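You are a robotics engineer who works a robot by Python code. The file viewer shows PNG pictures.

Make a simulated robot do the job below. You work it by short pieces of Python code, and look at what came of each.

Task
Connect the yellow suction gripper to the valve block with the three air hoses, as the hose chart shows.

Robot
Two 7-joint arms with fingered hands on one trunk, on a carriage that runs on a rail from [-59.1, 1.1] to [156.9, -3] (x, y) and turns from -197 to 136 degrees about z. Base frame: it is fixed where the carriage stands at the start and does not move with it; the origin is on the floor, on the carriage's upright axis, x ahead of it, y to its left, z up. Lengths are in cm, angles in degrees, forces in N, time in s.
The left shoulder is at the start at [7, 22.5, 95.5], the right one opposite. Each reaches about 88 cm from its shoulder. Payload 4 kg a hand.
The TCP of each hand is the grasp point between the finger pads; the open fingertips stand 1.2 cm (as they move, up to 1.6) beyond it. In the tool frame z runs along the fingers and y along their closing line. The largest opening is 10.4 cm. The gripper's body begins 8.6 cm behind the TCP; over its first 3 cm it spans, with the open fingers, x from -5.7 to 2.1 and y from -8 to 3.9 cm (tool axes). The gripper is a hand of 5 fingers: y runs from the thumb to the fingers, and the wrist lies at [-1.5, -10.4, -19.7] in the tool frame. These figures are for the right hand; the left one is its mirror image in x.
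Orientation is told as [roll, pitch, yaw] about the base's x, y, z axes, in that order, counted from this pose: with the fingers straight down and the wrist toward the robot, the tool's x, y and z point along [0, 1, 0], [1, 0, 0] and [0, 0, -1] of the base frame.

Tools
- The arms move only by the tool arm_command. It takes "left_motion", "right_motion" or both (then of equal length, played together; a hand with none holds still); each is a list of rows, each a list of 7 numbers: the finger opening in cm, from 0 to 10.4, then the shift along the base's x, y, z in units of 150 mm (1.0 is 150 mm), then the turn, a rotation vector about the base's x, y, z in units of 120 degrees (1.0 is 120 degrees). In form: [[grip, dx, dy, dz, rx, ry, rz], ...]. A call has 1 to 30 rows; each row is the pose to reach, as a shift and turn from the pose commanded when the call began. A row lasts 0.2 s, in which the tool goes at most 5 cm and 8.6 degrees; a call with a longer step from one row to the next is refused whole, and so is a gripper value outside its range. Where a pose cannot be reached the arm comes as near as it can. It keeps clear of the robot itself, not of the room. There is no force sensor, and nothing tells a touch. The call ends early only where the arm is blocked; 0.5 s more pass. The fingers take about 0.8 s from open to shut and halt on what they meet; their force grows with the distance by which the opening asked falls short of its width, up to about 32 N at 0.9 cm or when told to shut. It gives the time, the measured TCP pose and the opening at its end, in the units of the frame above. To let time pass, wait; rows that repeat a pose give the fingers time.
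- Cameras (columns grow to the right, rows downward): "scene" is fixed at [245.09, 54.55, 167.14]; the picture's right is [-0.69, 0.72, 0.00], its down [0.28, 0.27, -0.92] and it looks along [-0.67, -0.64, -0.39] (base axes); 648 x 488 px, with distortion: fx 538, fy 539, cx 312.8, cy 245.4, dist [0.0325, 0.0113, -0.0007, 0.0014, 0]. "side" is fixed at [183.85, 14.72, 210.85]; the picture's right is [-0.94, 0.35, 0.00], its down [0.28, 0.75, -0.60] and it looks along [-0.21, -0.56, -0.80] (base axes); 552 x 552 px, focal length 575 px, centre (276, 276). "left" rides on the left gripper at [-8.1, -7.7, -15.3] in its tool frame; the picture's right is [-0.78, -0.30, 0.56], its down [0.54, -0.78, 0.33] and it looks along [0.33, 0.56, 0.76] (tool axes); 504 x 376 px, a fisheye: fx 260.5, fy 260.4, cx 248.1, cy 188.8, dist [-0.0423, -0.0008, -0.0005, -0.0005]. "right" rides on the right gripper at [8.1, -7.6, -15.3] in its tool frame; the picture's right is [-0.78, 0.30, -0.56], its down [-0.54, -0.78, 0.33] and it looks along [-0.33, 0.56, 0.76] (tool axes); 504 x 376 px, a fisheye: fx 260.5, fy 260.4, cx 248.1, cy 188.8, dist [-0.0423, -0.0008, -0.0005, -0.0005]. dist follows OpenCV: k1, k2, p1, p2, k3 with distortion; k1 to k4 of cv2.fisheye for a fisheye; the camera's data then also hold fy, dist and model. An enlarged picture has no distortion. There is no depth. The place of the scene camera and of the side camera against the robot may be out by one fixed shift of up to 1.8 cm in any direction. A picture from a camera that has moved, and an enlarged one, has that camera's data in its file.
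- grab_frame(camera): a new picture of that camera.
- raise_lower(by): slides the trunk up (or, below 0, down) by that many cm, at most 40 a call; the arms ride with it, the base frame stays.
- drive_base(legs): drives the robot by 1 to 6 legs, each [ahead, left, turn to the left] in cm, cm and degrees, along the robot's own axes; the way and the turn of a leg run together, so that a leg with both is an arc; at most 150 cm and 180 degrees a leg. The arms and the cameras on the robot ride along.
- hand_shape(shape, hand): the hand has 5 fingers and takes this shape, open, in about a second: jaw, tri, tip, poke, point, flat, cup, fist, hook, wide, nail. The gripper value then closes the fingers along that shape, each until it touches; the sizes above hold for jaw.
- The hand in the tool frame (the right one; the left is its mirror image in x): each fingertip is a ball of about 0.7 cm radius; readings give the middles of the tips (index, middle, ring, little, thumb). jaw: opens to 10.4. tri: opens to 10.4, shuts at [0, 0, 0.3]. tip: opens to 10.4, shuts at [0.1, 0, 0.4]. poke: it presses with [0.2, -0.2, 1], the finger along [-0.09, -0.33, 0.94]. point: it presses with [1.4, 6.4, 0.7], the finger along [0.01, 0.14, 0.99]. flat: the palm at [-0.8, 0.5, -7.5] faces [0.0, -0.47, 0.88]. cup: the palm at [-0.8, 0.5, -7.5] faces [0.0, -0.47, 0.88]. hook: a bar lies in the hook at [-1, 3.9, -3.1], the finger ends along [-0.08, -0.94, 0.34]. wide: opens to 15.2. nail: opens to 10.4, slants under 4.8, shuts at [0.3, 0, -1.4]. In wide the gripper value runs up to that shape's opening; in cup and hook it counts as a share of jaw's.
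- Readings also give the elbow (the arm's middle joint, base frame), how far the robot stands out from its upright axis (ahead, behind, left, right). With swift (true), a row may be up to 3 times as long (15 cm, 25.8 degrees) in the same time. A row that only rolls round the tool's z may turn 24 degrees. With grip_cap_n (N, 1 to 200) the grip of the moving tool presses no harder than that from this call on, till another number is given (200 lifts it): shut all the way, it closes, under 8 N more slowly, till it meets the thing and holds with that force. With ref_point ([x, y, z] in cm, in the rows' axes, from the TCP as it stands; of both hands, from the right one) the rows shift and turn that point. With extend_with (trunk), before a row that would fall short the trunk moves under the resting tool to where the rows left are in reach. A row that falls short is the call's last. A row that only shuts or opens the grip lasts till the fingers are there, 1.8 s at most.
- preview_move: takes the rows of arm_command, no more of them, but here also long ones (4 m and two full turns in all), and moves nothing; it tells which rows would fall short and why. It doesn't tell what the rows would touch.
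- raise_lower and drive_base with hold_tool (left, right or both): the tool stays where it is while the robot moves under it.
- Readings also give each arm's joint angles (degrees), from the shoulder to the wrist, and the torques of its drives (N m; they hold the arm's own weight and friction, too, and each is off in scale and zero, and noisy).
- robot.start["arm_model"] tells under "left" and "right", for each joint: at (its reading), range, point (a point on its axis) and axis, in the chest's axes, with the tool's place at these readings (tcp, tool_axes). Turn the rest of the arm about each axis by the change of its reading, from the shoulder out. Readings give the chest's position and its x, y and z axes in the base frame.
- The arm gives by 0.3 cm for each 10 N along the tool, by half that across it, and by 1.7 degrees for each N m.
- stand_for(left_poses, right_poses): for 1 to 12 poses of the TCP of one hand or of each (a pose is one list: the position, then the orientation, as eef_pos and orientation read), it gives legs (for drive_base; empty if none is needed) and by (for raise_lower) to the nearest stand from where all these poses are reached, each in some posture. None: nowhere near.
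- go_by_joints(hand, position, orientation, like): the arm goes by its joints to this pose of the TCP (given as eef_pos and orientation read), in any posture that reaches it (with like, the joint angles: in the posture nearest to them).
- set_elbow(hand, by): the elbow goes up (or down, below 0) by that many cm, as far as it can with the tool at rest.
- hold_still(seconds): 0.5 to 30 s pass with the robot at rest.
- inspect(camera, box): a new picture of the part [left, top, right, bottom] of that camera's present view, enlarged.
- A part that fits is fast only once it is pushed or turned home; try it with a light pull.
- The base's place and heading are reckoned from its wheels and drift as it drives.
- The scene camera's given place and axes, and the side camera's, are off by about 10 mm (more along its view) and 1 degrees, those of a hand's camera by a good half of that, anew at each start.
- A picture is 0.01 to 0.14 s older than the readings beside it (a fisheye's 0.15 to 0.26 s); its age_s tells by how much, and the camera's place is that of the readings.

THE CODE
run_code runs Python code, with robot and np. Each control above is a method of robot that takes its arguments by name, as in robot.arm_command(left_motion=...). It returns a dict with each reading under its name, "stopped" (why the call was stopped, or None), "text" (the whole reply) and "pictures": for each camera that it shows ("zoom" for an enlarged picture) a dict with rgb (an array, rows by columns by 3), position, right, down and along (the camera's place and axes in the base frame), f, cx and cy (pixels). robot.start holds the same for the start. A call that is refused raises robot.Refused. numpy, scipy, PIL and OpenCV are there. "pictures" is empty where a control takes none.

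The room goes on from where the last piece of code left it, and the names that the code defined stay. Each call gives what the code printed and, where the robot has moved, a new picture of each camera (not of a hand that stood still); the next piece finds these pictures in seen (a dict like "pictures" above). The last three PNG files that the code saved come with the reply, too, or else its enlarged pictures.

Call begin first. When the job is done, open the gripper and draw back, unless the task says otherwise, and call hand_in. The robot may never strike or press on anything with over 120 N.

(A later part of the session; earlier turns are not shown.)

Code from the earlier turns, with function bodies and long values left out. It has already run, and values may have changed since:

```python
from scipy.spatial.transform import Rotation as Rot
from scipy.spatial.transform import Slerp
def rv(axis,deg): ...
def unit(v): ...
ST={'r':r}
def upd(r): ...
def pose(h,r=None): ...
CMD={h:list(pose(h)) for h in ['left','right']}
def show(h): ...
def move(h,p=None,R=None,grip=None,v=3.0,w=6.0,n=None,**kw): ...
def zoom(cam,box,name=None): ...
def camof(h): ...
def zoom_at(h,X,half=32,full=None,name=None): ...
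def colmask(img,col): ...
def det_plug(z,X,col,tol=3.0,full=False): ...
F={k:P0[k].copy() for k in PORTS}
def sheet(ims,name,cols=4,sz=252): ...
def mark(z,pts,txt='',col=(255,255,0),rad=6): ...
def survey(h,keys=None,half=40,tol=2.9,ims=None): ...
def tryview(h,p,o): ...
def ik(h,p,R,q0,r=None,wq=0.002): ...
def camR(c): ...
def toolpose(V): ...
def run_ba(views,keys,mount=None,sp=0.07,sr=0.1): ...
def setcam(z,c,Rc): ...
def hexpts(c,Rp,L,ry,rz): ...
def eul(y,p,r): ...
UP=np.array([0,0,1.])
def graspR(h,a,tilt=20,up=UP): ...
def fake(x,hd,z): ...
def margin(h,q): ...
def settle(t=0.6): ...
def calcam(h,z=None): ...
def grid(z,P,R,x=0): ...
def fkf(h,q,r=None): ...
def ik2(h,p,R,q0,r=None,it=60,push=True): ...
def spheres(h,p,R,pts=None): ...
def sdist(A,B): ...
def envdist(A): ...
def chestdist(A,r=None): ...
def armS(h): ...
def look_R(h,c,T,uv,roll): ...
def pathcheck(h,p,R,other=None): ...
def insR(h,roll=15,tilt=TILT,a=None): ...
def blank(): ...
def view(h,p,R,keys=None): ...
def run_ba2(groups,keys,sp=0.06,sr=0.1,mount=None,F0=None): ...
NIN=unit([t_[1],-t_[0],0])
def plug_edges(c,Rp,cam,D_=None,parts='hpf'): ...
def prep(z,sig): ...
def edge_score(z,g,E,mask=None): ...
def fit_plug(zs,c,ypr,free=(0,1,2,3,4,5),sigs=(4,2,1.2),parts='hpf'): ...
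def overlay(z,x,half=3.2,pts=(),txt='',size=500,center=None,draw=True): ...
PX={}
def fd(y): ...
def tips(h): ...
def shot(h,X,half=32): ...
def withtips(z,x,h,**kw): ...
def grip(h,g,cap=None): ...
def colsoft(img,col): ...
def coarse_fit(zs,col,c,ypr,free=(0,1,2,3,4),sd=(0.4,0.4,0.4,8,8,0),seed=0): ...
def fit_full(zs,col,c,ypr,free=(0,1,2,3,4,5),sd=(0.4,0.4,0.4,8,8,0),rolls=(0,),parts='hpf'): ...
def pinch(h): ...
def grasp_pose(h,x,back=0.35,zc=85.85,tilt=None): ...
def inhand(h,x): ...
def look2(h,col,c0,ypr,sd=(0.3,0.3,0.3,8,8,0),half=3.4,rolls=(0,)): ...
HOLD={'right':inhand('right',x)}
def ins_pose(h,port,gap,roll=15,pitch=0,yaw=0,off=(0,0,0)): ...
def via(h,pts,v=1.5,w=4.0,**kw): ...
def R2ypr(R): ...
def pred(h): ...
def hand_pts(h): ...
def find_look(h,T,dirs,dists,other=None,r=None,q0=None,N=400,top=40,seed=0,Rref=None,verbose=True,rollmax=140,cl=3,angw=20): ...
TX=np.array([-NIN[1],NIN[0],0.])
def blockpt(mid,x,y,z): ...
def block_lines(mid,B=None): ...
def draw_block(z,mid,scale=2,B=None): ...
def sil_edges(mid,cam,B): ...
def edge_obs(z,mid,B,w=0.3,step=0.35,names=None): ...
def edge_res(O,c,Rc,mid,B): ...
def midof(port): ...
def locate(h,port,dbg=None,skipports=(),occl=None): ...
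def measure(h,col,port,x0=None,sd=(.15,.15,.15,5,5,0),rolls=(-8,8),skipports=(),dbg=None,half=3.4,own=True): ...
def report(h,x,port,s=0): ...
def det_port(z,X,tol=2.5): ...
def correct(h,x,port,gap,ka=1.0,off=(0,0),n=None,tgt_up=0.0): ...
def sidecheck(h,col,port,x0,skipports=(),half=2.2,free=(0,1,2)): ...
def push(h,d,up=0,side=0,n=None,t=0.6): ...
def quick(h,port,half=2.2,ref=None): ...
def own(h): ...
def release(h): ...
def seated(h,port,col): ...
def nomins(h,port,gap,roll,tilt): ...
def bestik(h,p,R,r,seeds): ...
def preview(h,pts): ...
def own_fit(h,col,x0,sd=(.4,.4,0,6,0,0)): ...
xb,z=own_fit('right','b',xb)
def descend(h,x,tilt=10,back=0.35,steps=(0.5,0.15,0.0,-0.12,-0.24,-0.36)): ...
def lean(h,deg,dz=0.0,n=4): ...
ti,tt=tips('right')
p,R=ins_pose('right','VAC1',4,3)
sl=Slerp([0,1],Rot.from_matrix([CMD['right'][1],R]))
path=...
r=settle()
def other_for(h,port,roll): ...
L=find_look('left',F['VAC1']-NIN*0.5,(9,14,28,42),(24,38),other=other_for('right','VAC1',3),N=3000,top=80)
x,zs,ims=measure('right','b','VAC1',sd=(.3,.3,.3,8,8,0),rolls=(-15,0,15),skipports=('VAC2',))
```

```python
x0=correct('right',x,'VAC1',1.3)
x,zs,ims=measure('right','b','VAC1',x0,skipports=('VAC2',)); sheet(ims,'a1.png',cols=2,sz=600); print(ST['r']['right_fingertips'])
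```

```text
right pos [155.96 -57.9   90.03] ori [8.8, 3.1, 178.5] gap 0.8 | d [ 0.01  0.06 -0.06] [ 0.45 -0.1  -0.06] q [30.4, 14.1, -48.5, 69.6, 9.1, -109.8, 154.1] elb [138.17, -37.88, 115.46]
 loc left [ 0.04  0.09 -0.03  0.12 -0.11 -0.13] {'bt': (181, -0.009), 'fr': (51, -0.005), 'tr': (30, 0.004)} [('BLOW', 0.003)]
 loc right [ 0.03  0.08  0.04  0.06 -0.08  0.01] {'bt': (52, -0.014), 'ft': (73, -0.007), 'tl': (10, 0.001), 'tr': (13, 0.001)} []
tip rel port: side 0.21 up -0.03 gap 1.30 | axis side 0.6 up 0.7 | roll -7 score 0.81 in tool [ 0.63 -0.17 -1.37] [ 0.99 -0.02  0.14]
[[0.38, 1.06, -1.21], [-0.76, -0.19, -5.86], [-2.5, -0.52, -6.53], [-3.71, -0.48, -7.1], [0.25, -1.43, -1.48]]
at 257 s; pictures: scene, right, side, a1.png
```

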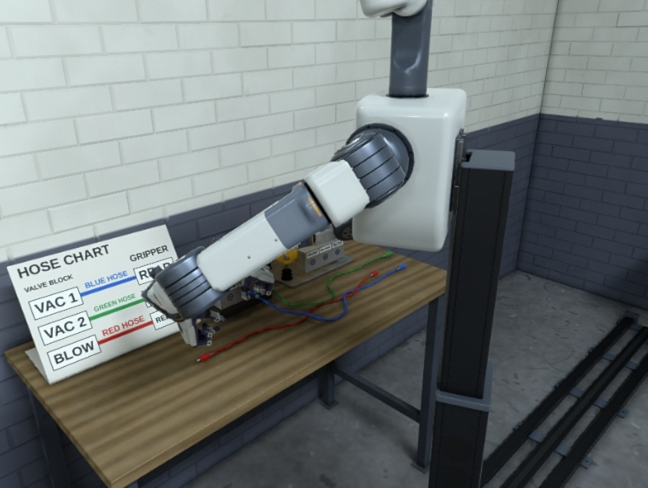

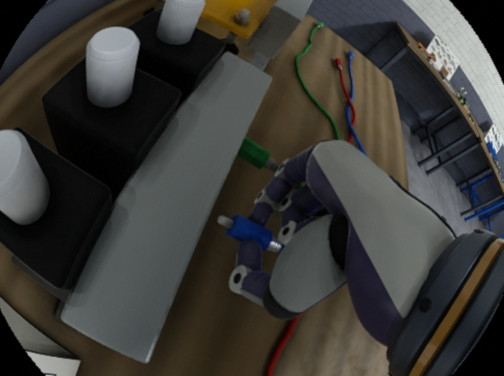

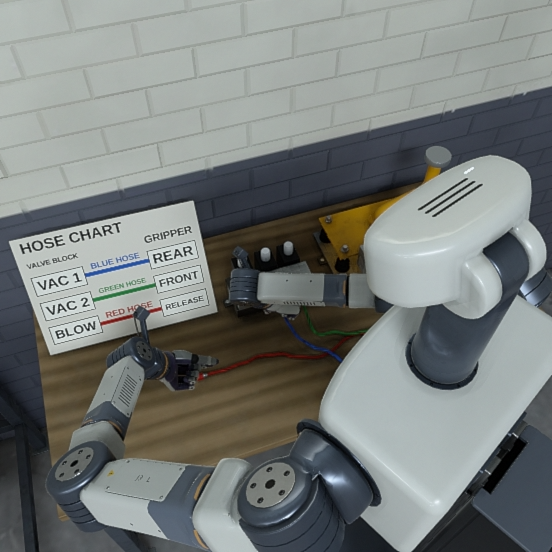

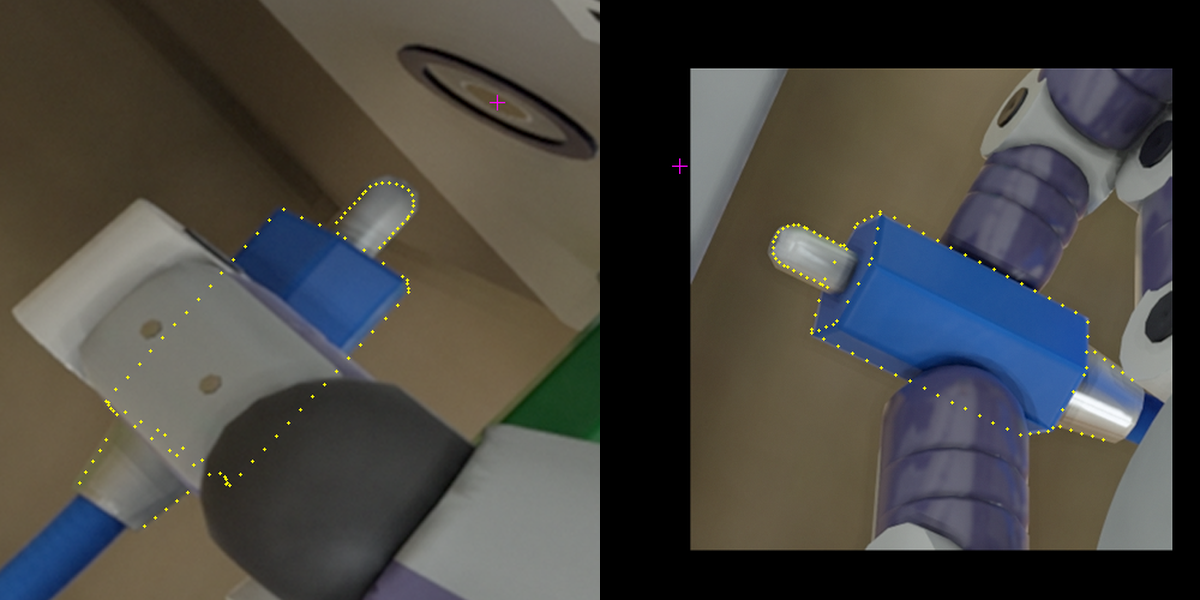

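```python
x0=correct('right',x,'VAC1',0.75,ka=0.5)
x,zs,ims=measure('right','b','VAC1',x0,skipports=('VAC2',),sd=(.1,.1,.1,2,2,0),rolls=(0,))
x0=correct('right',x,'VAC1',0.2,ka=0)
x,zs,ims2=sidecheck('right','b','VAC1',x0,skipports=('VAC2',)); sheet(ims+ims2,'a1.png',cols=3,sz=480); ZH=zs[0]; print(ST['r']['right_joint torques'])
```

```text
right pos [155.74 -58.65  90.17] ori [8.9, 3.1, 178.4] gap 0.82 | d [-0.01 -0.15  0.03] [ 0.02 -0.1   0.11] q [30.9, 14.2, -48.3, 68.8, 9.1, -109.4, 153.5] elb [138.22, -38.12, 115.61]
 loc left [ 0.05  0.1  -0.03  0.14 -0.09 -0.12] {'bt': (181, -0.008), 'fr': (61, -0.008), 'tr': (30, 0.003)} [('BLOW', 0.004)]
 loc right [-0.03  0.07  0.04  0.06 -0.02 -0.  ] {'bt': (47, -0.012), 'ft': (73, -0.004), 'tl': (10, 0.001), 'tr': (13, 0.001)} []
tip rel port: side 0.06 up 0.14 gap 0.68 | axis side 1.6 up 2.7 | roll -9 score 0.76 in tool [ 0.48 -0.13 -1.34] [ 0.99 -0.04  0.11]
right pos [155.7  -59.16  89.94] ori [8.8, 3.1, 178.1] gap 0.82 | d [ 0.02 -0.19 -0.06] [ 0.12 -0.1  -0.18] q [31.4, 13.9, -48.0, 67.5, 9.2, -108.8, 153.3] elb [138.68, -38.43, 116.04]
 loc left [-0.01  0.1  -0.1   0.32 -0.01  0.1 ] {'bt': (175, 0.005), 'fr': (5, 0.023), 'tr': (30, -0.004)} [('BLOW', 0.007)]
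 loc right [ 0.01  0.14  0.03  0.08 -0.02 -0.02] {'bt': (52, 0.005), 'ft': (76, -0.001), 'tl': (10, -0.0), 'tr': (11, -0.001)} []
tip rel port: side 0.01 up -0.09 gap 0.20 | axis side 1.3 up 0.5 | roll -8 score 0.66 in tool [ 0.41 -0.16 -1.45] [ 0.99 -0.04  0.15]
[14.15, 1.13, 2.56, 4.37, -0.46, -0.65, 0.03]
at 259 s; pictures: scene, right, side, a1.png
```

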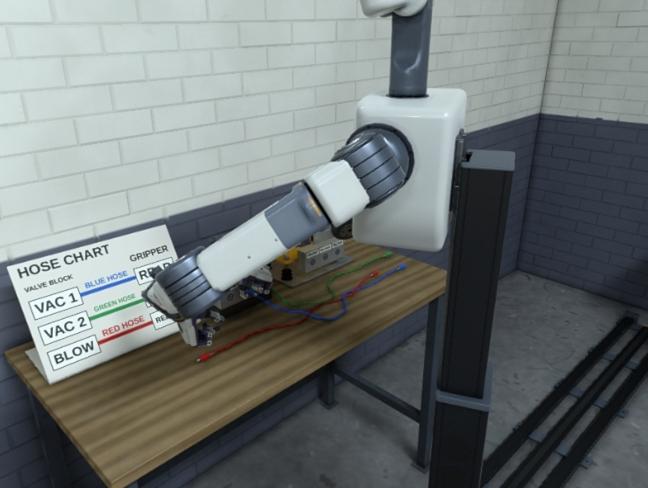

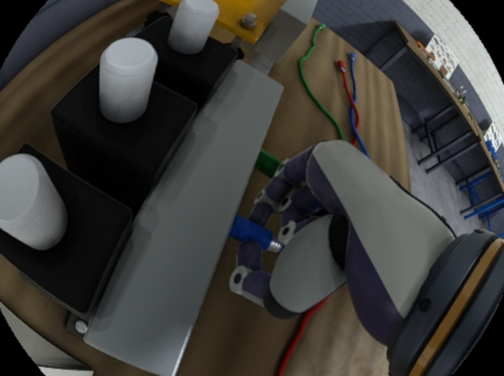

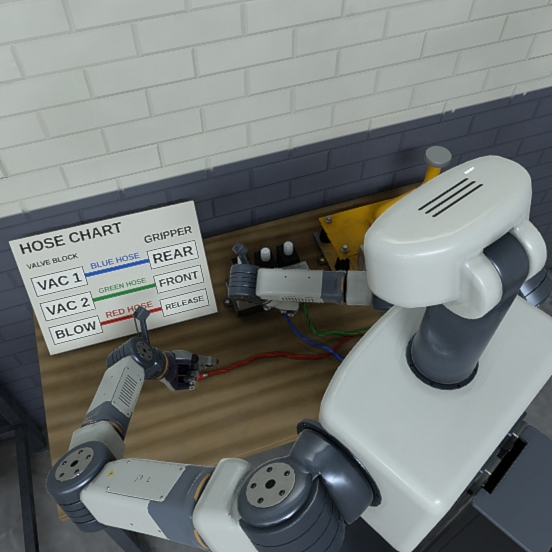

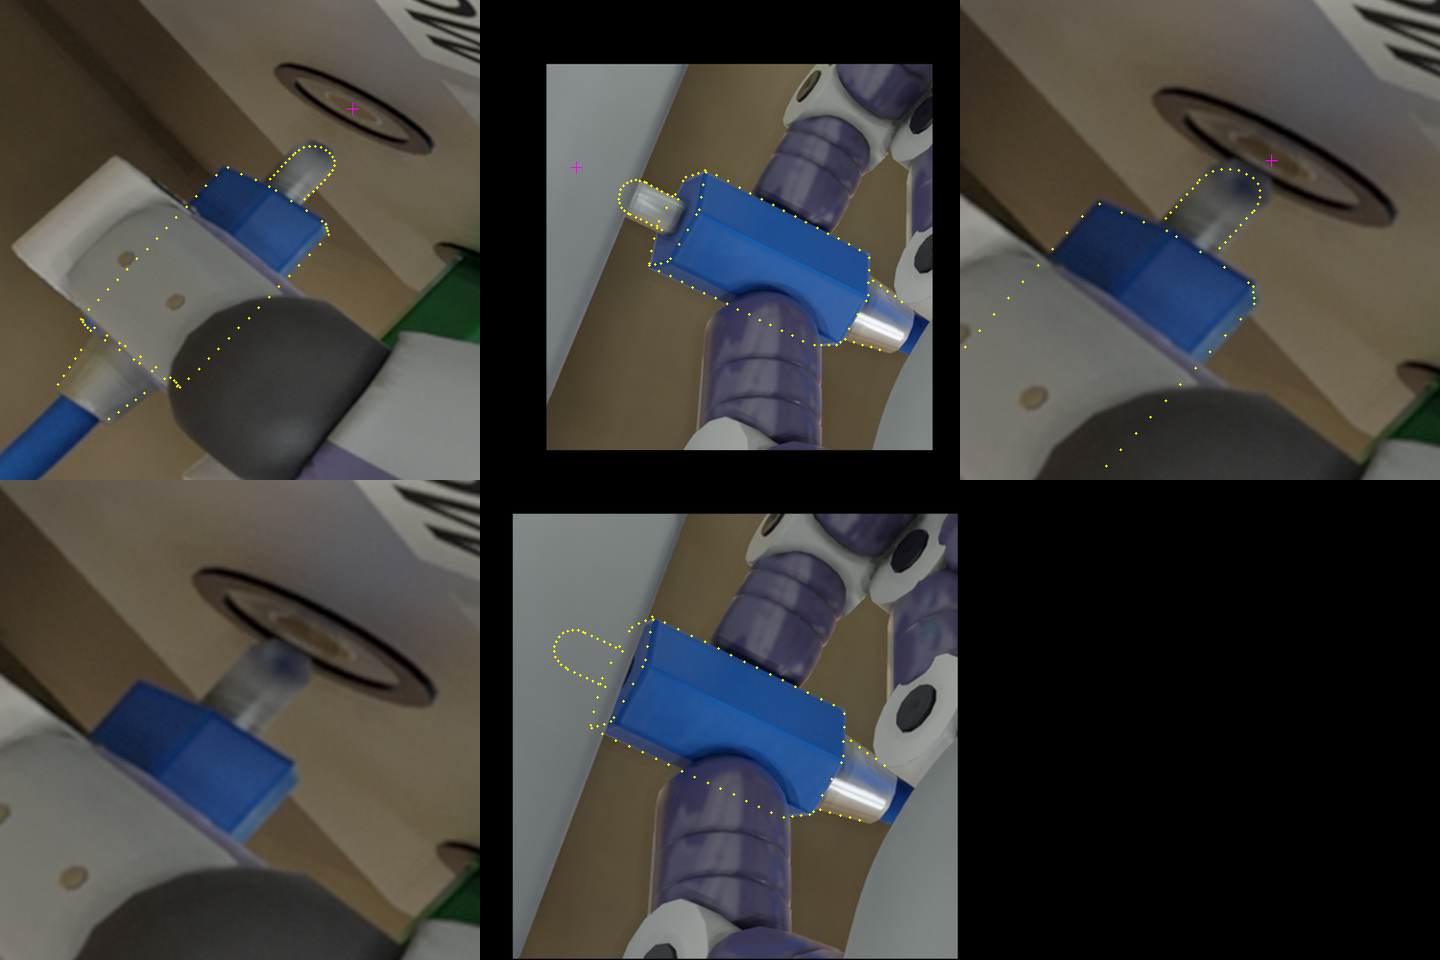

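```python
TQ0={}
def tare(h): TQ0[h]=np.array(ST['r'][h+'_joint torques'])
def force(h):
    r=ST['r']; P,RR,pts,ax=fkf(h,r[h+'_joint angles']); P=P+RR@pinch(h); Jv=np.cross(ax,P-pts)/100; w=1/np.array([.6,.5,.25,.25,.08,.08,.04])
    f=np.linalg.lstsq(Jv*w[:,None],(np.array(r[h+'_joint torques'])-TQ0[h])*w,rcond=None)[0]; return np.array([f@NIN,f@TX,f[2]])
def push(h,d,up=0,side=0,n=None,t=0.5):
    move(h,CMD[h][0]+NIN*d+UP*up+TX*side,None,n=n or max(2,int(abs(d)/0.15)),check=False,quiet=True); r=settle(t); f=force(h)
    print('push',d,'d',pose(h)[0]-CMD[h][0],'F(in,side,up)',f.round(1),r[h+'_fingertips'][0],r[h+'_fingertips'][4],r[h+'_finger_gap']); return f
tare('right'); ims=[]
push('right',0.55,up=0.04); ims+=[quick('right','VAC1',ref=ZH),own('right')]
grip('right',0,20)
push('right',0.4); ims+=[quick('right','VAC1',ref=ZH),own('right')]
sheet(ims[0::2]+ims[1::2],'a1.png',cols=2,sz=480)
```

```text
push 0.55 d [-0.11  0.08  0.03] F(in,side,up) [4.  2.  0.2] [0.52, 0.95, -1.47] [0.28, -1.39, -1.63] 0.77
grip 0.73 [0.37, 1.05, -1.42] [0.16, -1.39, -1.58] None
push 0.4 d [-0.03  0.2   0.07] F(in,side,up) [ 7.8  1.7 -0.7] [0.37, 1.05, -1.42] [0.09, -1.35, -1.54] 0.73
at 263 s; pictures: scene, right, side, a1.png
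```

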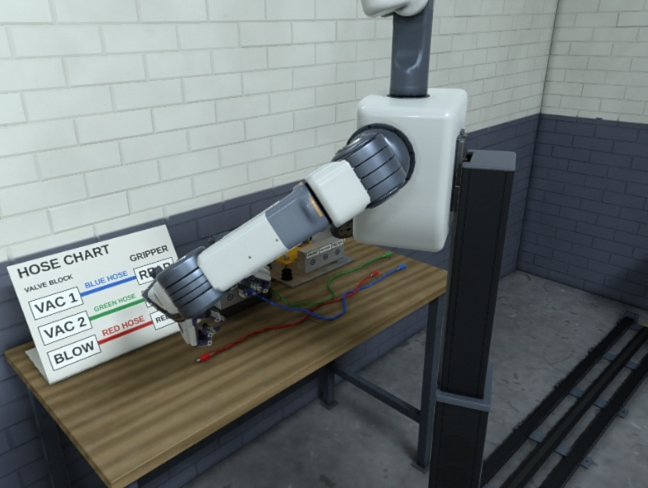

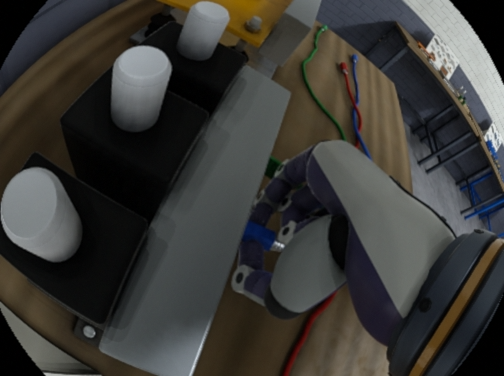

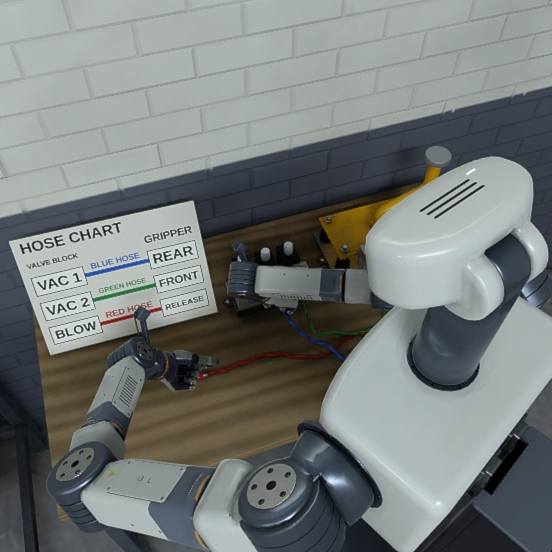

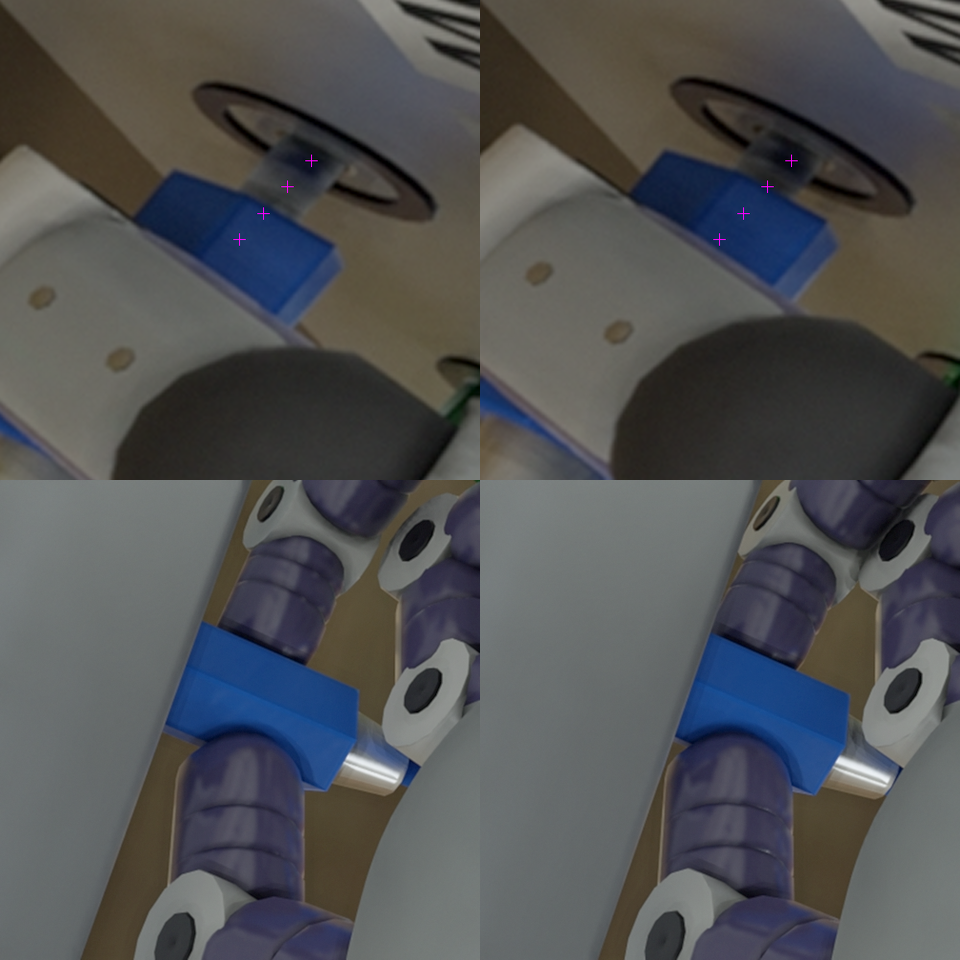

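```python
ims=[]
for i in range(3):
    f=push('right',0.3); ims+=[quick('right','VAC1',ref=ZH),own('right')]
    if f[0]>22: break
sheet(ims[0::2]+ims[1::2],'a1.png',cols=len(ims)//2,sz=480)
```

```text
push 0.3 d [ 0.07  0.48 -0.03] F(in,side,up) [10.1  1.6 -0.9] [0.37, 1.05, -1.42] [0.15, -1.36, -1.51] 0.72
push 0.3 d [0.07 0.61 0.04] F(in,side,up) [13.5  2.1 -1. ] [0.28, 1.08, -1.41] [0.1, -1.38, -1.53] 0.72
push 0.3 d [0.11 0.46 0.04] F(in,side,up) [13.3  1.2 -0.9] [0.3, 0.98, -1.47] [0.15, -1.34, -1.55] 0.72
at 267 s; pictures: scene, right, side, a1.png
```

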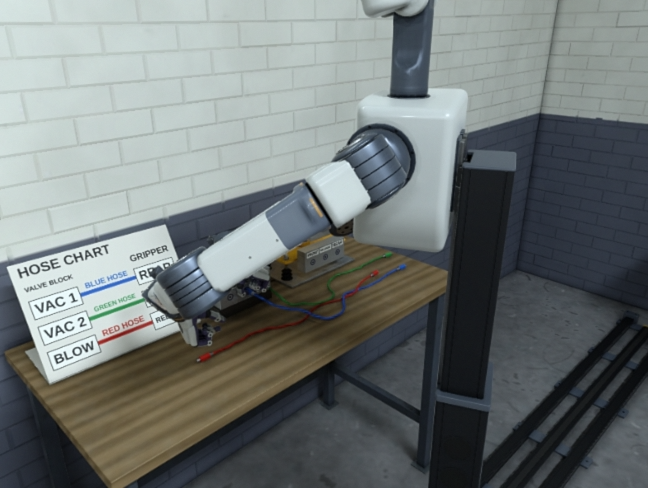

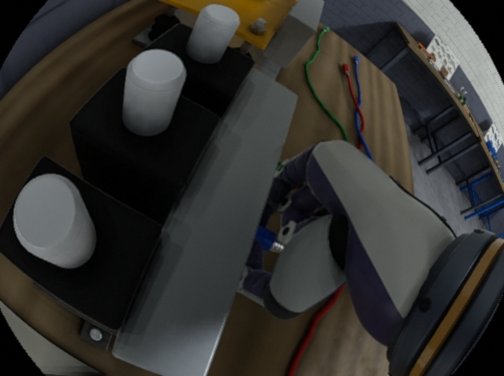

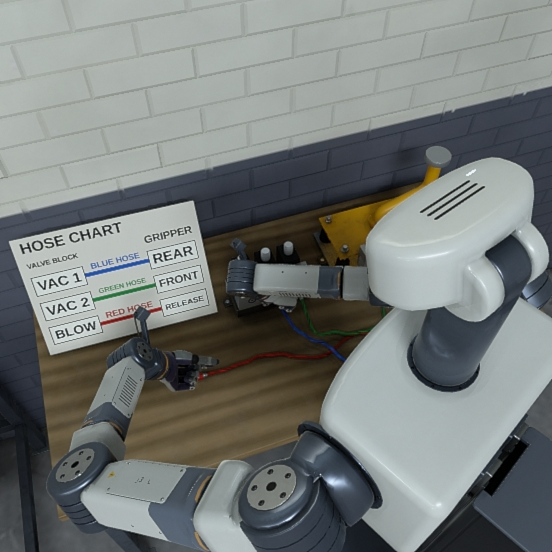

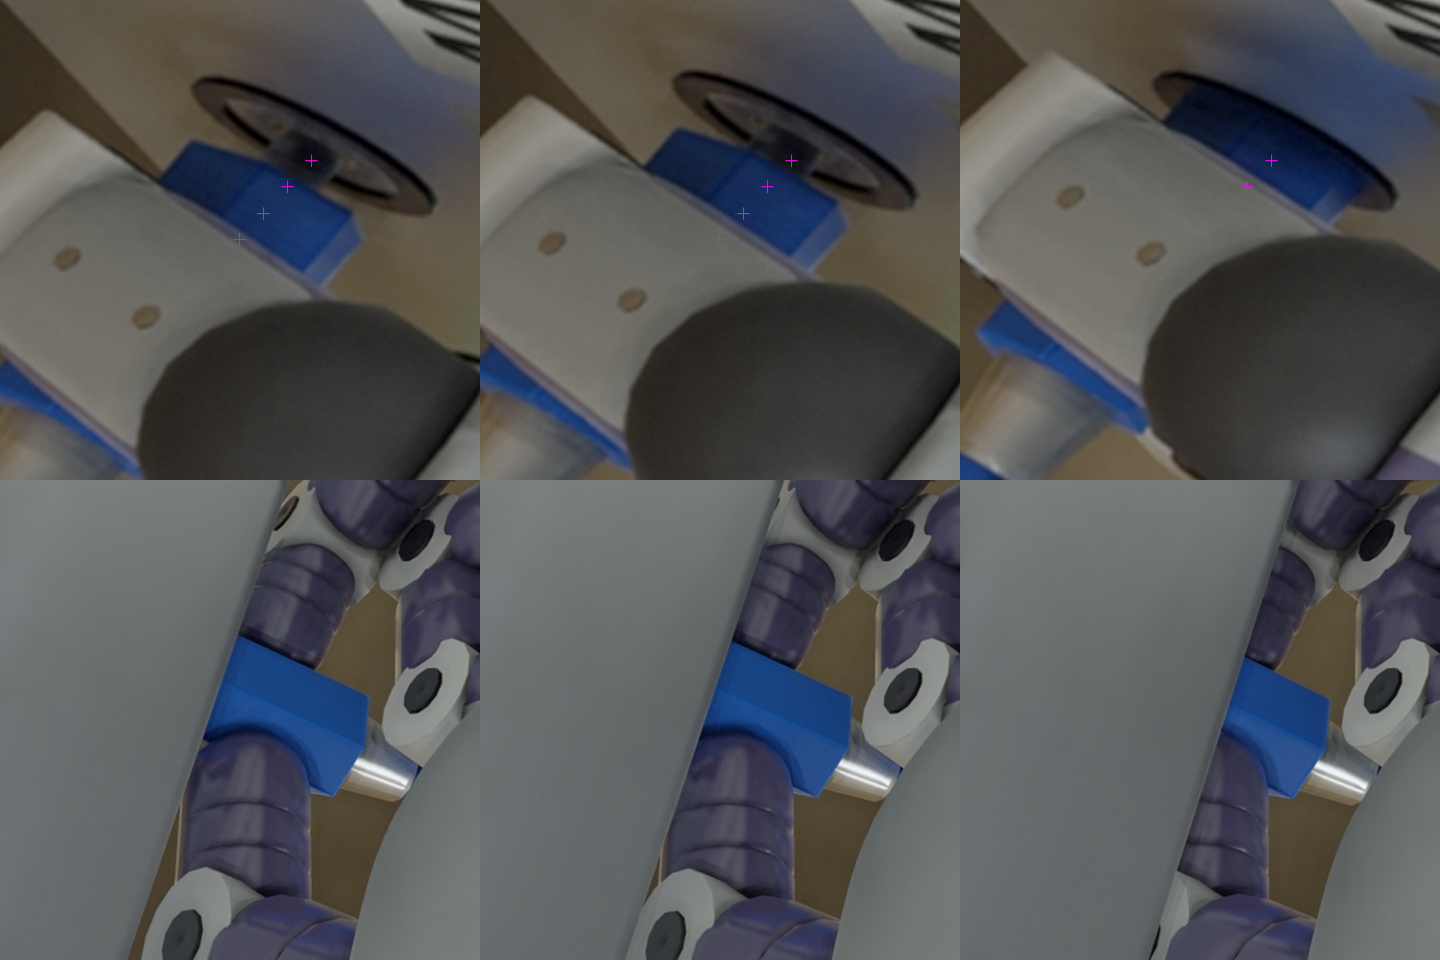

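```python
def finish(h,port,g=2.4):
    ims=[]; f=push(h,0.2); ims.append(quick(h,port,ref=ZH))
    f=push(h,-f[0]/13.0); f=push(h,-(f[0]+5)/13.0); ims.append(quick(h,port,ref=ZH))
    f=push(h,-f[0]/13.0); ims.append(quick(h,port,ref=ZH)); return ims
def release(h,g=2.4):
    grip(h,g); settle(0.5); print('F after opening',force(h).round(1)); p,R=CMD[h]; u=unit(-R[:,2]-NIN*np.dot(-R[:,2],NIN))
    via(h,[(p-NIN*0.3+u*1.0,None),(p-NIN*1.0+u*3.5,None),(p-NIN*4+u*6,None)],check=False,v=1.0); settle()
ims=finish('right','VAC1'); sheet(ims,'a1.png',cols=3,sz=480)
```

```text
push 0.2 d [0.13 0.63 0.04] F(in,side,up) [15.3  1.4 -0.5] [0.3, 0.98, -1.47] [0.15, -1.34, -1.55] 0.72
push -1.1736758572609067 d [ 0.12 -0.18  0.01] F(in,side,up) [-2.9 -0.7  0.7] [0.39, 0.9, -1.32] [0.52, -1.4, -1.43] 0.69
push -0.1645533831457637 d [ 0.12 -0.32  0.04] F(in,side,up) [-5.7 -1.6  1.2] [0.39, 0.9, -1.32] [0.52, -1.4, -1.43] 0.69
push 0.44089187626224885 d [ 0.04  0.05 -0.03] F(in,side,up) [ 1.1 -0.4 -1.7] [0.36, 0.96, -1.24] [0.25, -1.38, -1.51] 0.67
at 273 s; pictures: scene, side, a1.png
```

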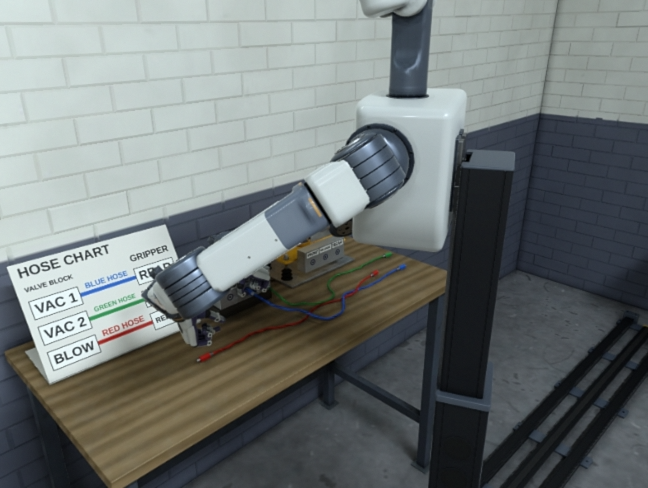

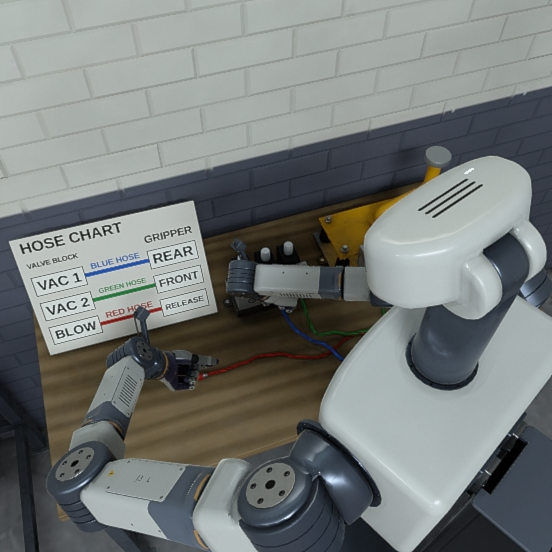

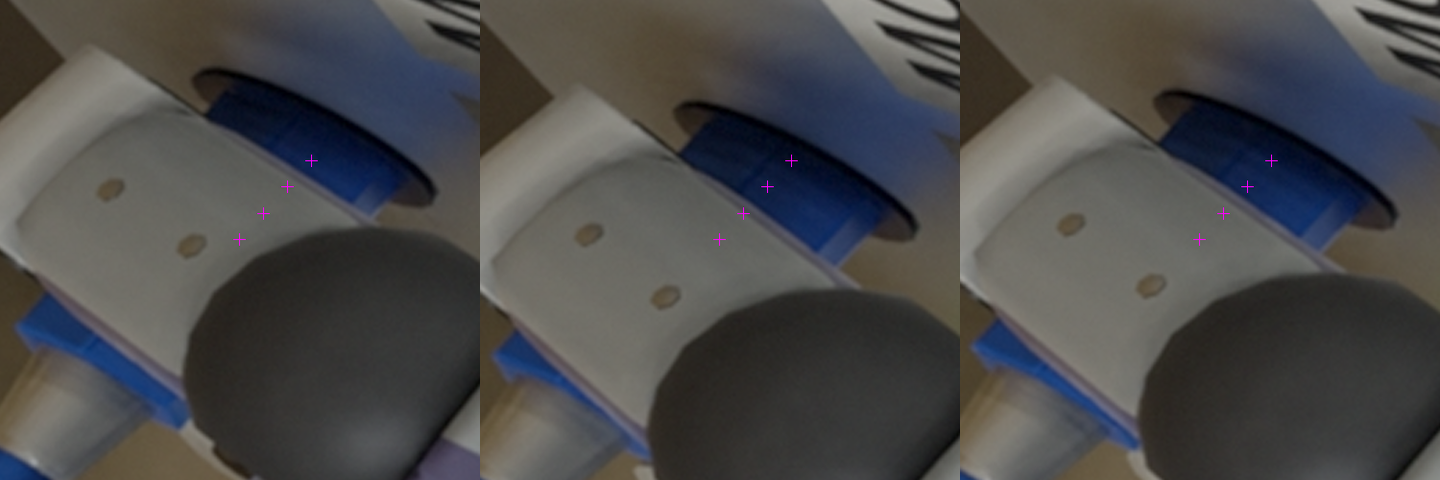

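```python
release('right')
xr=PX['rA'].copy(); z=shot('left',xr[:3],40); xr,z=own_fit('left','r',xr,sd=(.8,.8,0,8,0,0))
ims=[overlay(z,xr),quick('right','VAC1',half=4)]; sheet(ims,'a1.png',cols=2,sz=500)
pr,Rr=grasp_pose('right',xr)
q,e,pts=ik2('right',pr,Rr,np.array([25,20,-60,100,0,-80,100.]),push=False); print(q,e); So=np.vstack([spheres('right',pr,Rr,pts),spheres('right',pr+[0,0,8],Rr,pts+[0,0,4])])
L=find_look('left',xr[:3],(0,45,20,40),(24,36),other=So,N=1500); print(pathcheck('left',L[0][1],L[0][2]))
```

```text
grip 2.5 [0.28, 2.0, -1.38] [0.34, -2.01, -1.5] None
F after opening [ 0.4 -0.2 -1.2]
right pos [155.59 -56.05  96.11] ori [8.9, 3.1, 178.0] gap 2.46 | d [0.16 0.07 0.08] [ 0.02 -0.1  -0.29] q [42.9, 25.2, -69.4, 83.9, 35.1, -115.3, 171.5] elb [134.62, -44.11, 121.24]
own fit [180.18 -49.56  85.71  -2.55   0.    -0.69] 1.1
[ 29.71  -0.12 -68.81  59.17 -11.27 -65.51 102.64] 8.563653940743357e-06
321 20
look [189.84 -30.02  95.31] [-79.73  81.62 -81.53] uv [375.  89.] cam [205.45 -37.79 104.87] q [ 41.  50. -82.  68. 130. -66.  48.] [ 4.47  9.95 17.01 34.32] turn 23.0
look [187.44 -27.22  94.86] [-29.87  77.55 -22.9 ] uv [402. 105.] cam [202.44 -32.91 106.6 ] q [ 41.  60. -88.  89. 120. -45.  66.] [ 4.6  10.91 19.16 43.92] turn 24.0
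look [185.97 -32.    93.35] [-64.28  63.66 -54.79] uv [342. 121.] cam [200.3  -33.62 107.03] q [ 33.  56. -80.  87. 122. -33.  51.] [ 3.74  8.07 18.22 41.68] turn 21.0
[ 4.47 15.36 12.57]
at 278 s; pictures: scene, right, side, a1.png
```

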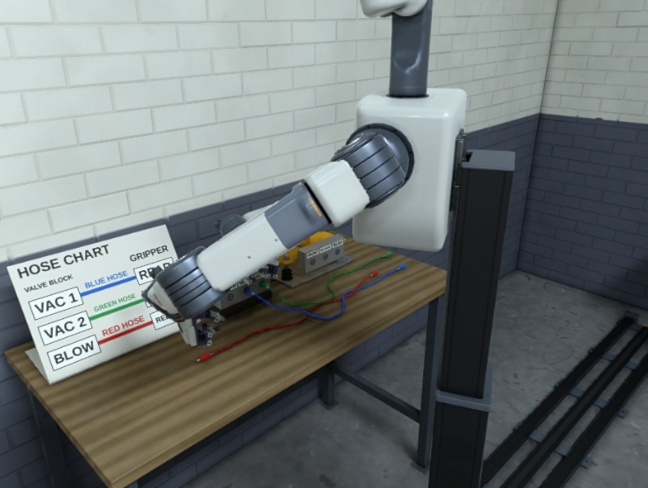

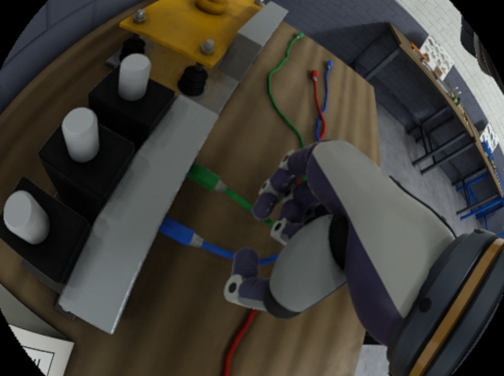

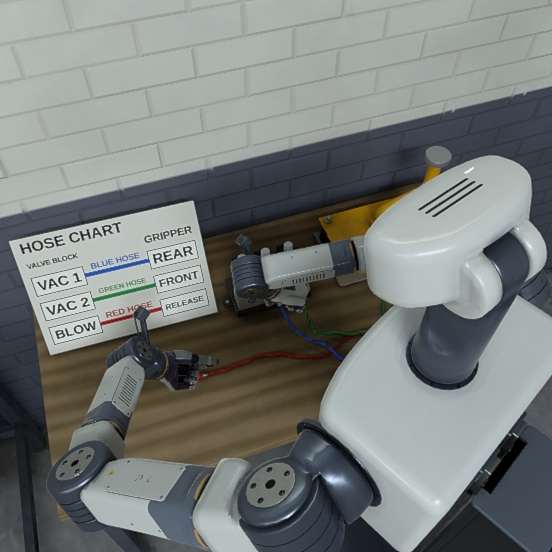

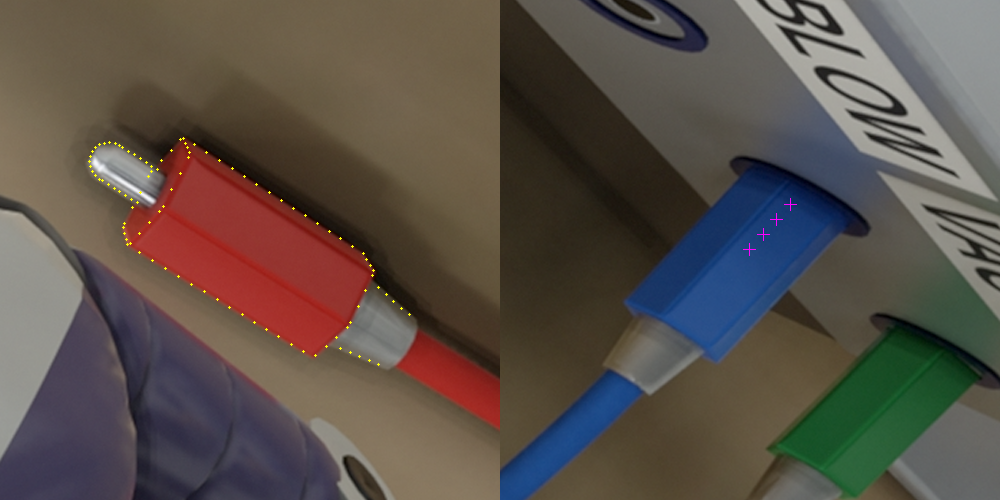

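```python
move('left',L[1][1]+[0,0,0.5],L[1][2])
print(pathcheck('right',pr+[0,0,10],Rr))
sl=Slerp([0,1],Rot.from_matrix([CMD['right'][1],Rr]))
via('right',[(CMD['right'][0]+[3,3,0.5],sl(0.25).as_matrix()),(pr+[-2,0,11],Rr),(pr+[0,0,3],Rr)],v=3,w=7,grip=2.6); settle()
xr,z=own_fit('right','r',xr); overlay(z,xr).save('a1.png')
descend('right',xr)
```

```text
left pos [187.72 -27.1   95.27] ori [-29.5, 77.5, -22.4] gap 1.54 | d [ 0.28  0.12 -0.09] [ 0.05 -0.08  0.14] q [41.9, 61.2, -88.7, 90.3, 120.1, -45.0, 67.1] elb [208.55, 1.57, 130.11]
[ 3.39 14.3   7.26]
right pos [179.84 -49.58  87.39] ori [9.5, 0.1, -92.6] gap 2.59 | d [ 0.02 -0.01  0.02] [ 0.12  0.5  -0.05] q [50.0, 3.9, -101.3, 66.5, 14.7, -70.0, 122.1] elb [147.23, -42.49, 121.44]
own fit [180.16 -49.44  85.71  -3.12   0.     6.74] 1.03
0.5 d [ 0.1  -0.02  0.04] tips z [86.31 86.42] F [0. 0. 0.]
0.15 d [0.14 0.04 0.03] tips z [85.95 86.06] F [ 0.19 -0.2   0.07]
0.0 d [0.1  0.08 0.12] tips z [85.89 86.  ] F [-0.03  0.03  0.61]
-0.12 d [ 0.15  0.04 -0.02] tips z [85.63 85.74] F [-0.01 -0.29  2.47]
at 290 s; pictures: scene, right, left, side, a1.png
```

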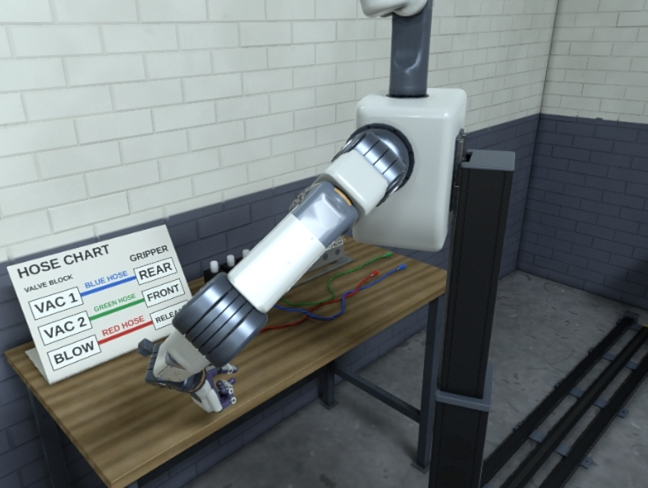

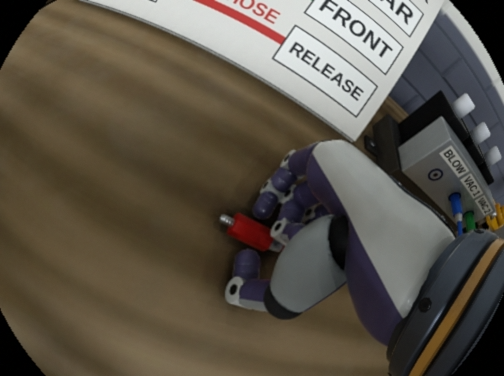

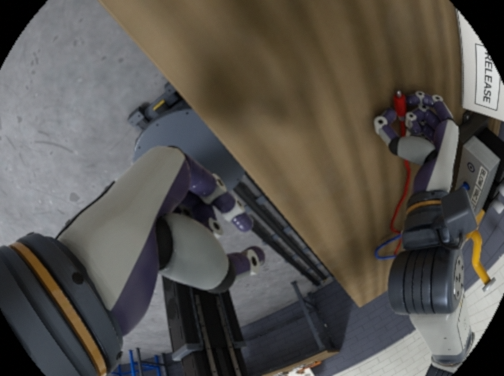

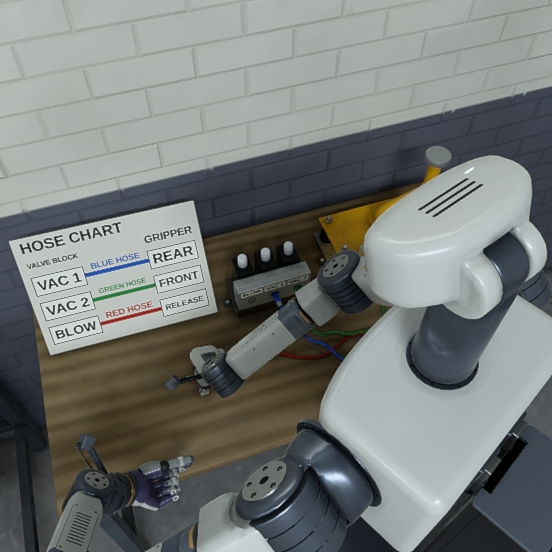

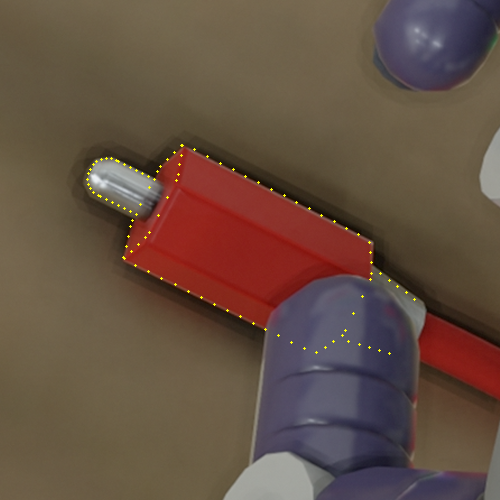

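```python
def grab(h,col,x):
    grip(h,0,5); settle(0.5)
    lean(h,9,dz=0.2); settle(0.5)
    grip(h,0,14)
    move(h,CMD[h][0]+[0,0,1.8],None,n=3,check=False); r=settle(1); print(r[h+'_fingertips'],r[h+'_finger_gap'])
    ti,tt=tips(h); a=eul(x[3],0,0)[:,0]
    return look2(h,col,(ti+tt)/2+a*0.35+[0,0,-0.05],x[3:],rolls=(-10,10))
x,zs,ims=grab('right','r',xr); sheet(ims,'a1.png',cols=2,sz=600)
HOLD['right']=inhand('right',x)
p,R=ins_pose('right','BLOW',4,3); sl=Slerp([0,1],Rot.from_matrix([CMD['right'][1],R]))
path=[(CMD['right'][0]+[-0.5,1,3],None),(np.array([172,-47,92.]),sl(0.5).as_matrix()),(p+[2.5,3,0.5],sl(0.92).as_matrix()),(p,R)]
print(preview('right',path+[ins_pose('right','BLOW',-2.2,3)]))
```

```text
grip 1.28 [0.43, 1.17, -1.29] [0.27, -1.64, -1.49] None
grip 0.92 [0.41, 1.04, -1.43] [0.29, -1.47, -1.55] None
right pos [180.05 -49.57  86.23] ori [18.6, 0.0, -93.1] gap 0.82 | d [ 0.09 -0.12 -0.03] [0.02 0.4  0.02] q [47.8, 6.8, -102.3, 68.2, 6.8, -63.6, 132.1] elb [145.51, -42.35, 120.33]
[[0.32, 1.13, -1.31], [-0.86, -0.25, -5.88], [-2.58, -0.43, -6.51], [-3.73, -0.52, -7.07], [0.29, -1.47, -1.55]] 0.82
plug [180.23 -49.4   87.73  -3.64  -7.68 -11.89] 0.91 in tool [ 0.63 -0.17 -1.36] axis [0.98 0.01 0.19]
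every row is in reach
at 296 s; pictures: scene, right, side, a1.png
```

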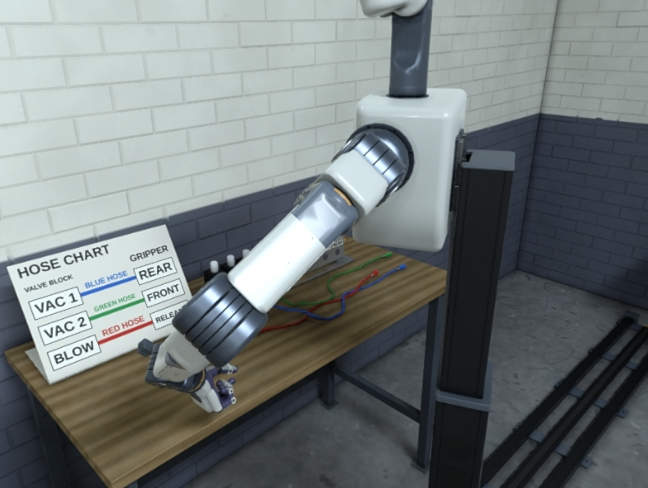

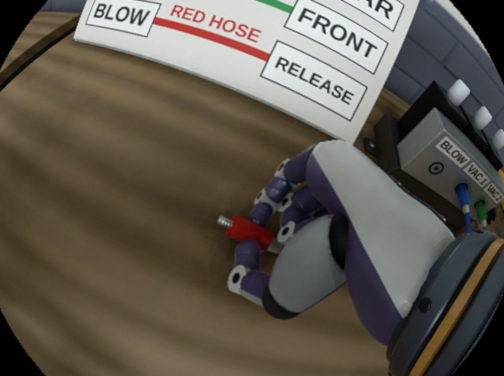

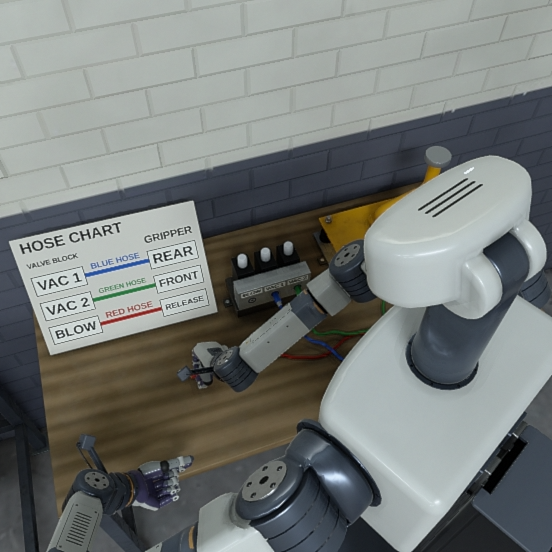

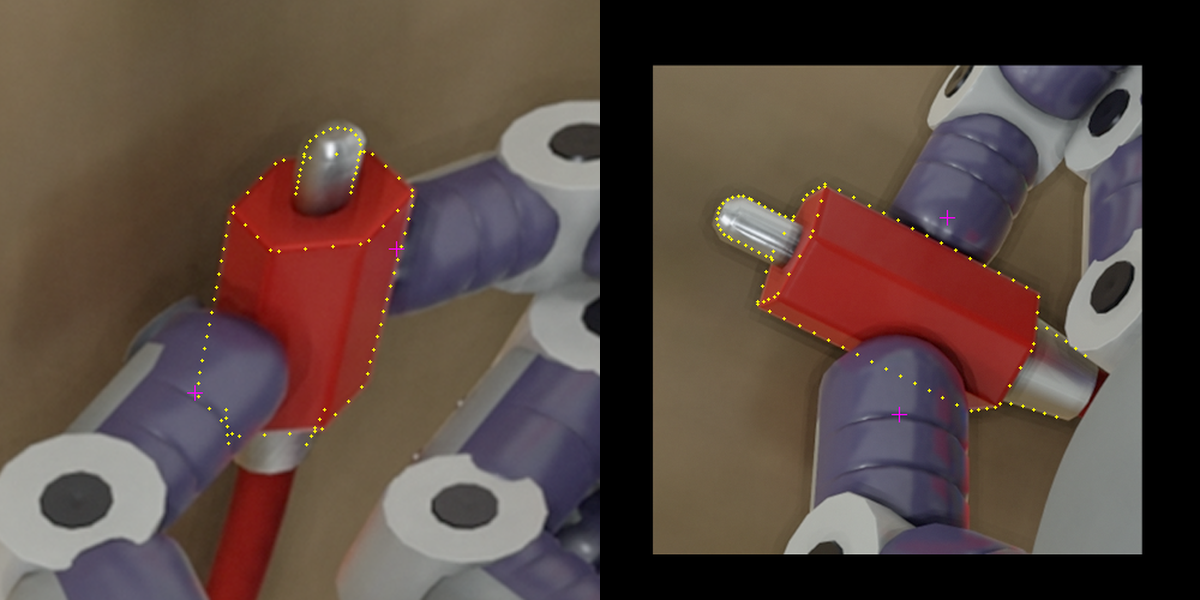

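```python
via('right',path,check=False); r=settle(); print(r['right_fingertips'])
L=find_look('left',F['BLOW']-NIN*0.5,(10,15,25,42),(24,38),other=other_for('right','BLOW',3),N=3000,top=80)
for l in L[:3]: print(pathcheck('left',l[1],l[2]))
```

```text
right pos [161.76 -55.36  90.06] ori [10.8, 3.0, 179.5] gap 0.82 | d [-0.03 -0.05 -0.03] [ 0.14 -0.02 -0.01] q [40.1, 11.1, -68.3, 64.9, 24.6, -107.9, 168.6] elb [141.87, -40.91, 118.32]
[[0.32, 1.13, -1.31], [-0.86, -0.25, -5.88], [-2.58, -0.43, -6.51], [-3.73, -0.52, -7.07], [0.29, -1.47, -1.55]]
337 75
look [183.92 -50.4   94.5 ] [-21.35  54.74 -15.41] uv [407. 280.] cam [193.14 -55.12 111.48] q [ 62.  30. -97.  69.  92. -45.  99.] [ 6.27  8.75 12.95 49.41] turn 23.0
look [180.04 -43.45  98.09] [-15.71  85.25 -20.77] uv [416. 149.] cam [194.62 -53.12 107.55] q [ 54.  30. -87.  60. 123. -68.  70.] [ 7.3   6.87 12.55 40.27] turn 14.0
look [180.4  -45.88  95.57] [-65.26  68.55 -74.42] uv [392. 151.] cam [193.86 -53.08 108.32] q [ 51.  27. -83.  55. 121. -60.  50.] [ 5.61  8.04 11.63 34.94] turn 22.0
[ 5.22  8.75 12.95]
[ 5.41  6.87 12.57]
[ 5.14  8.04 11.65]
at 302 s; pictures: scene, right, side
```

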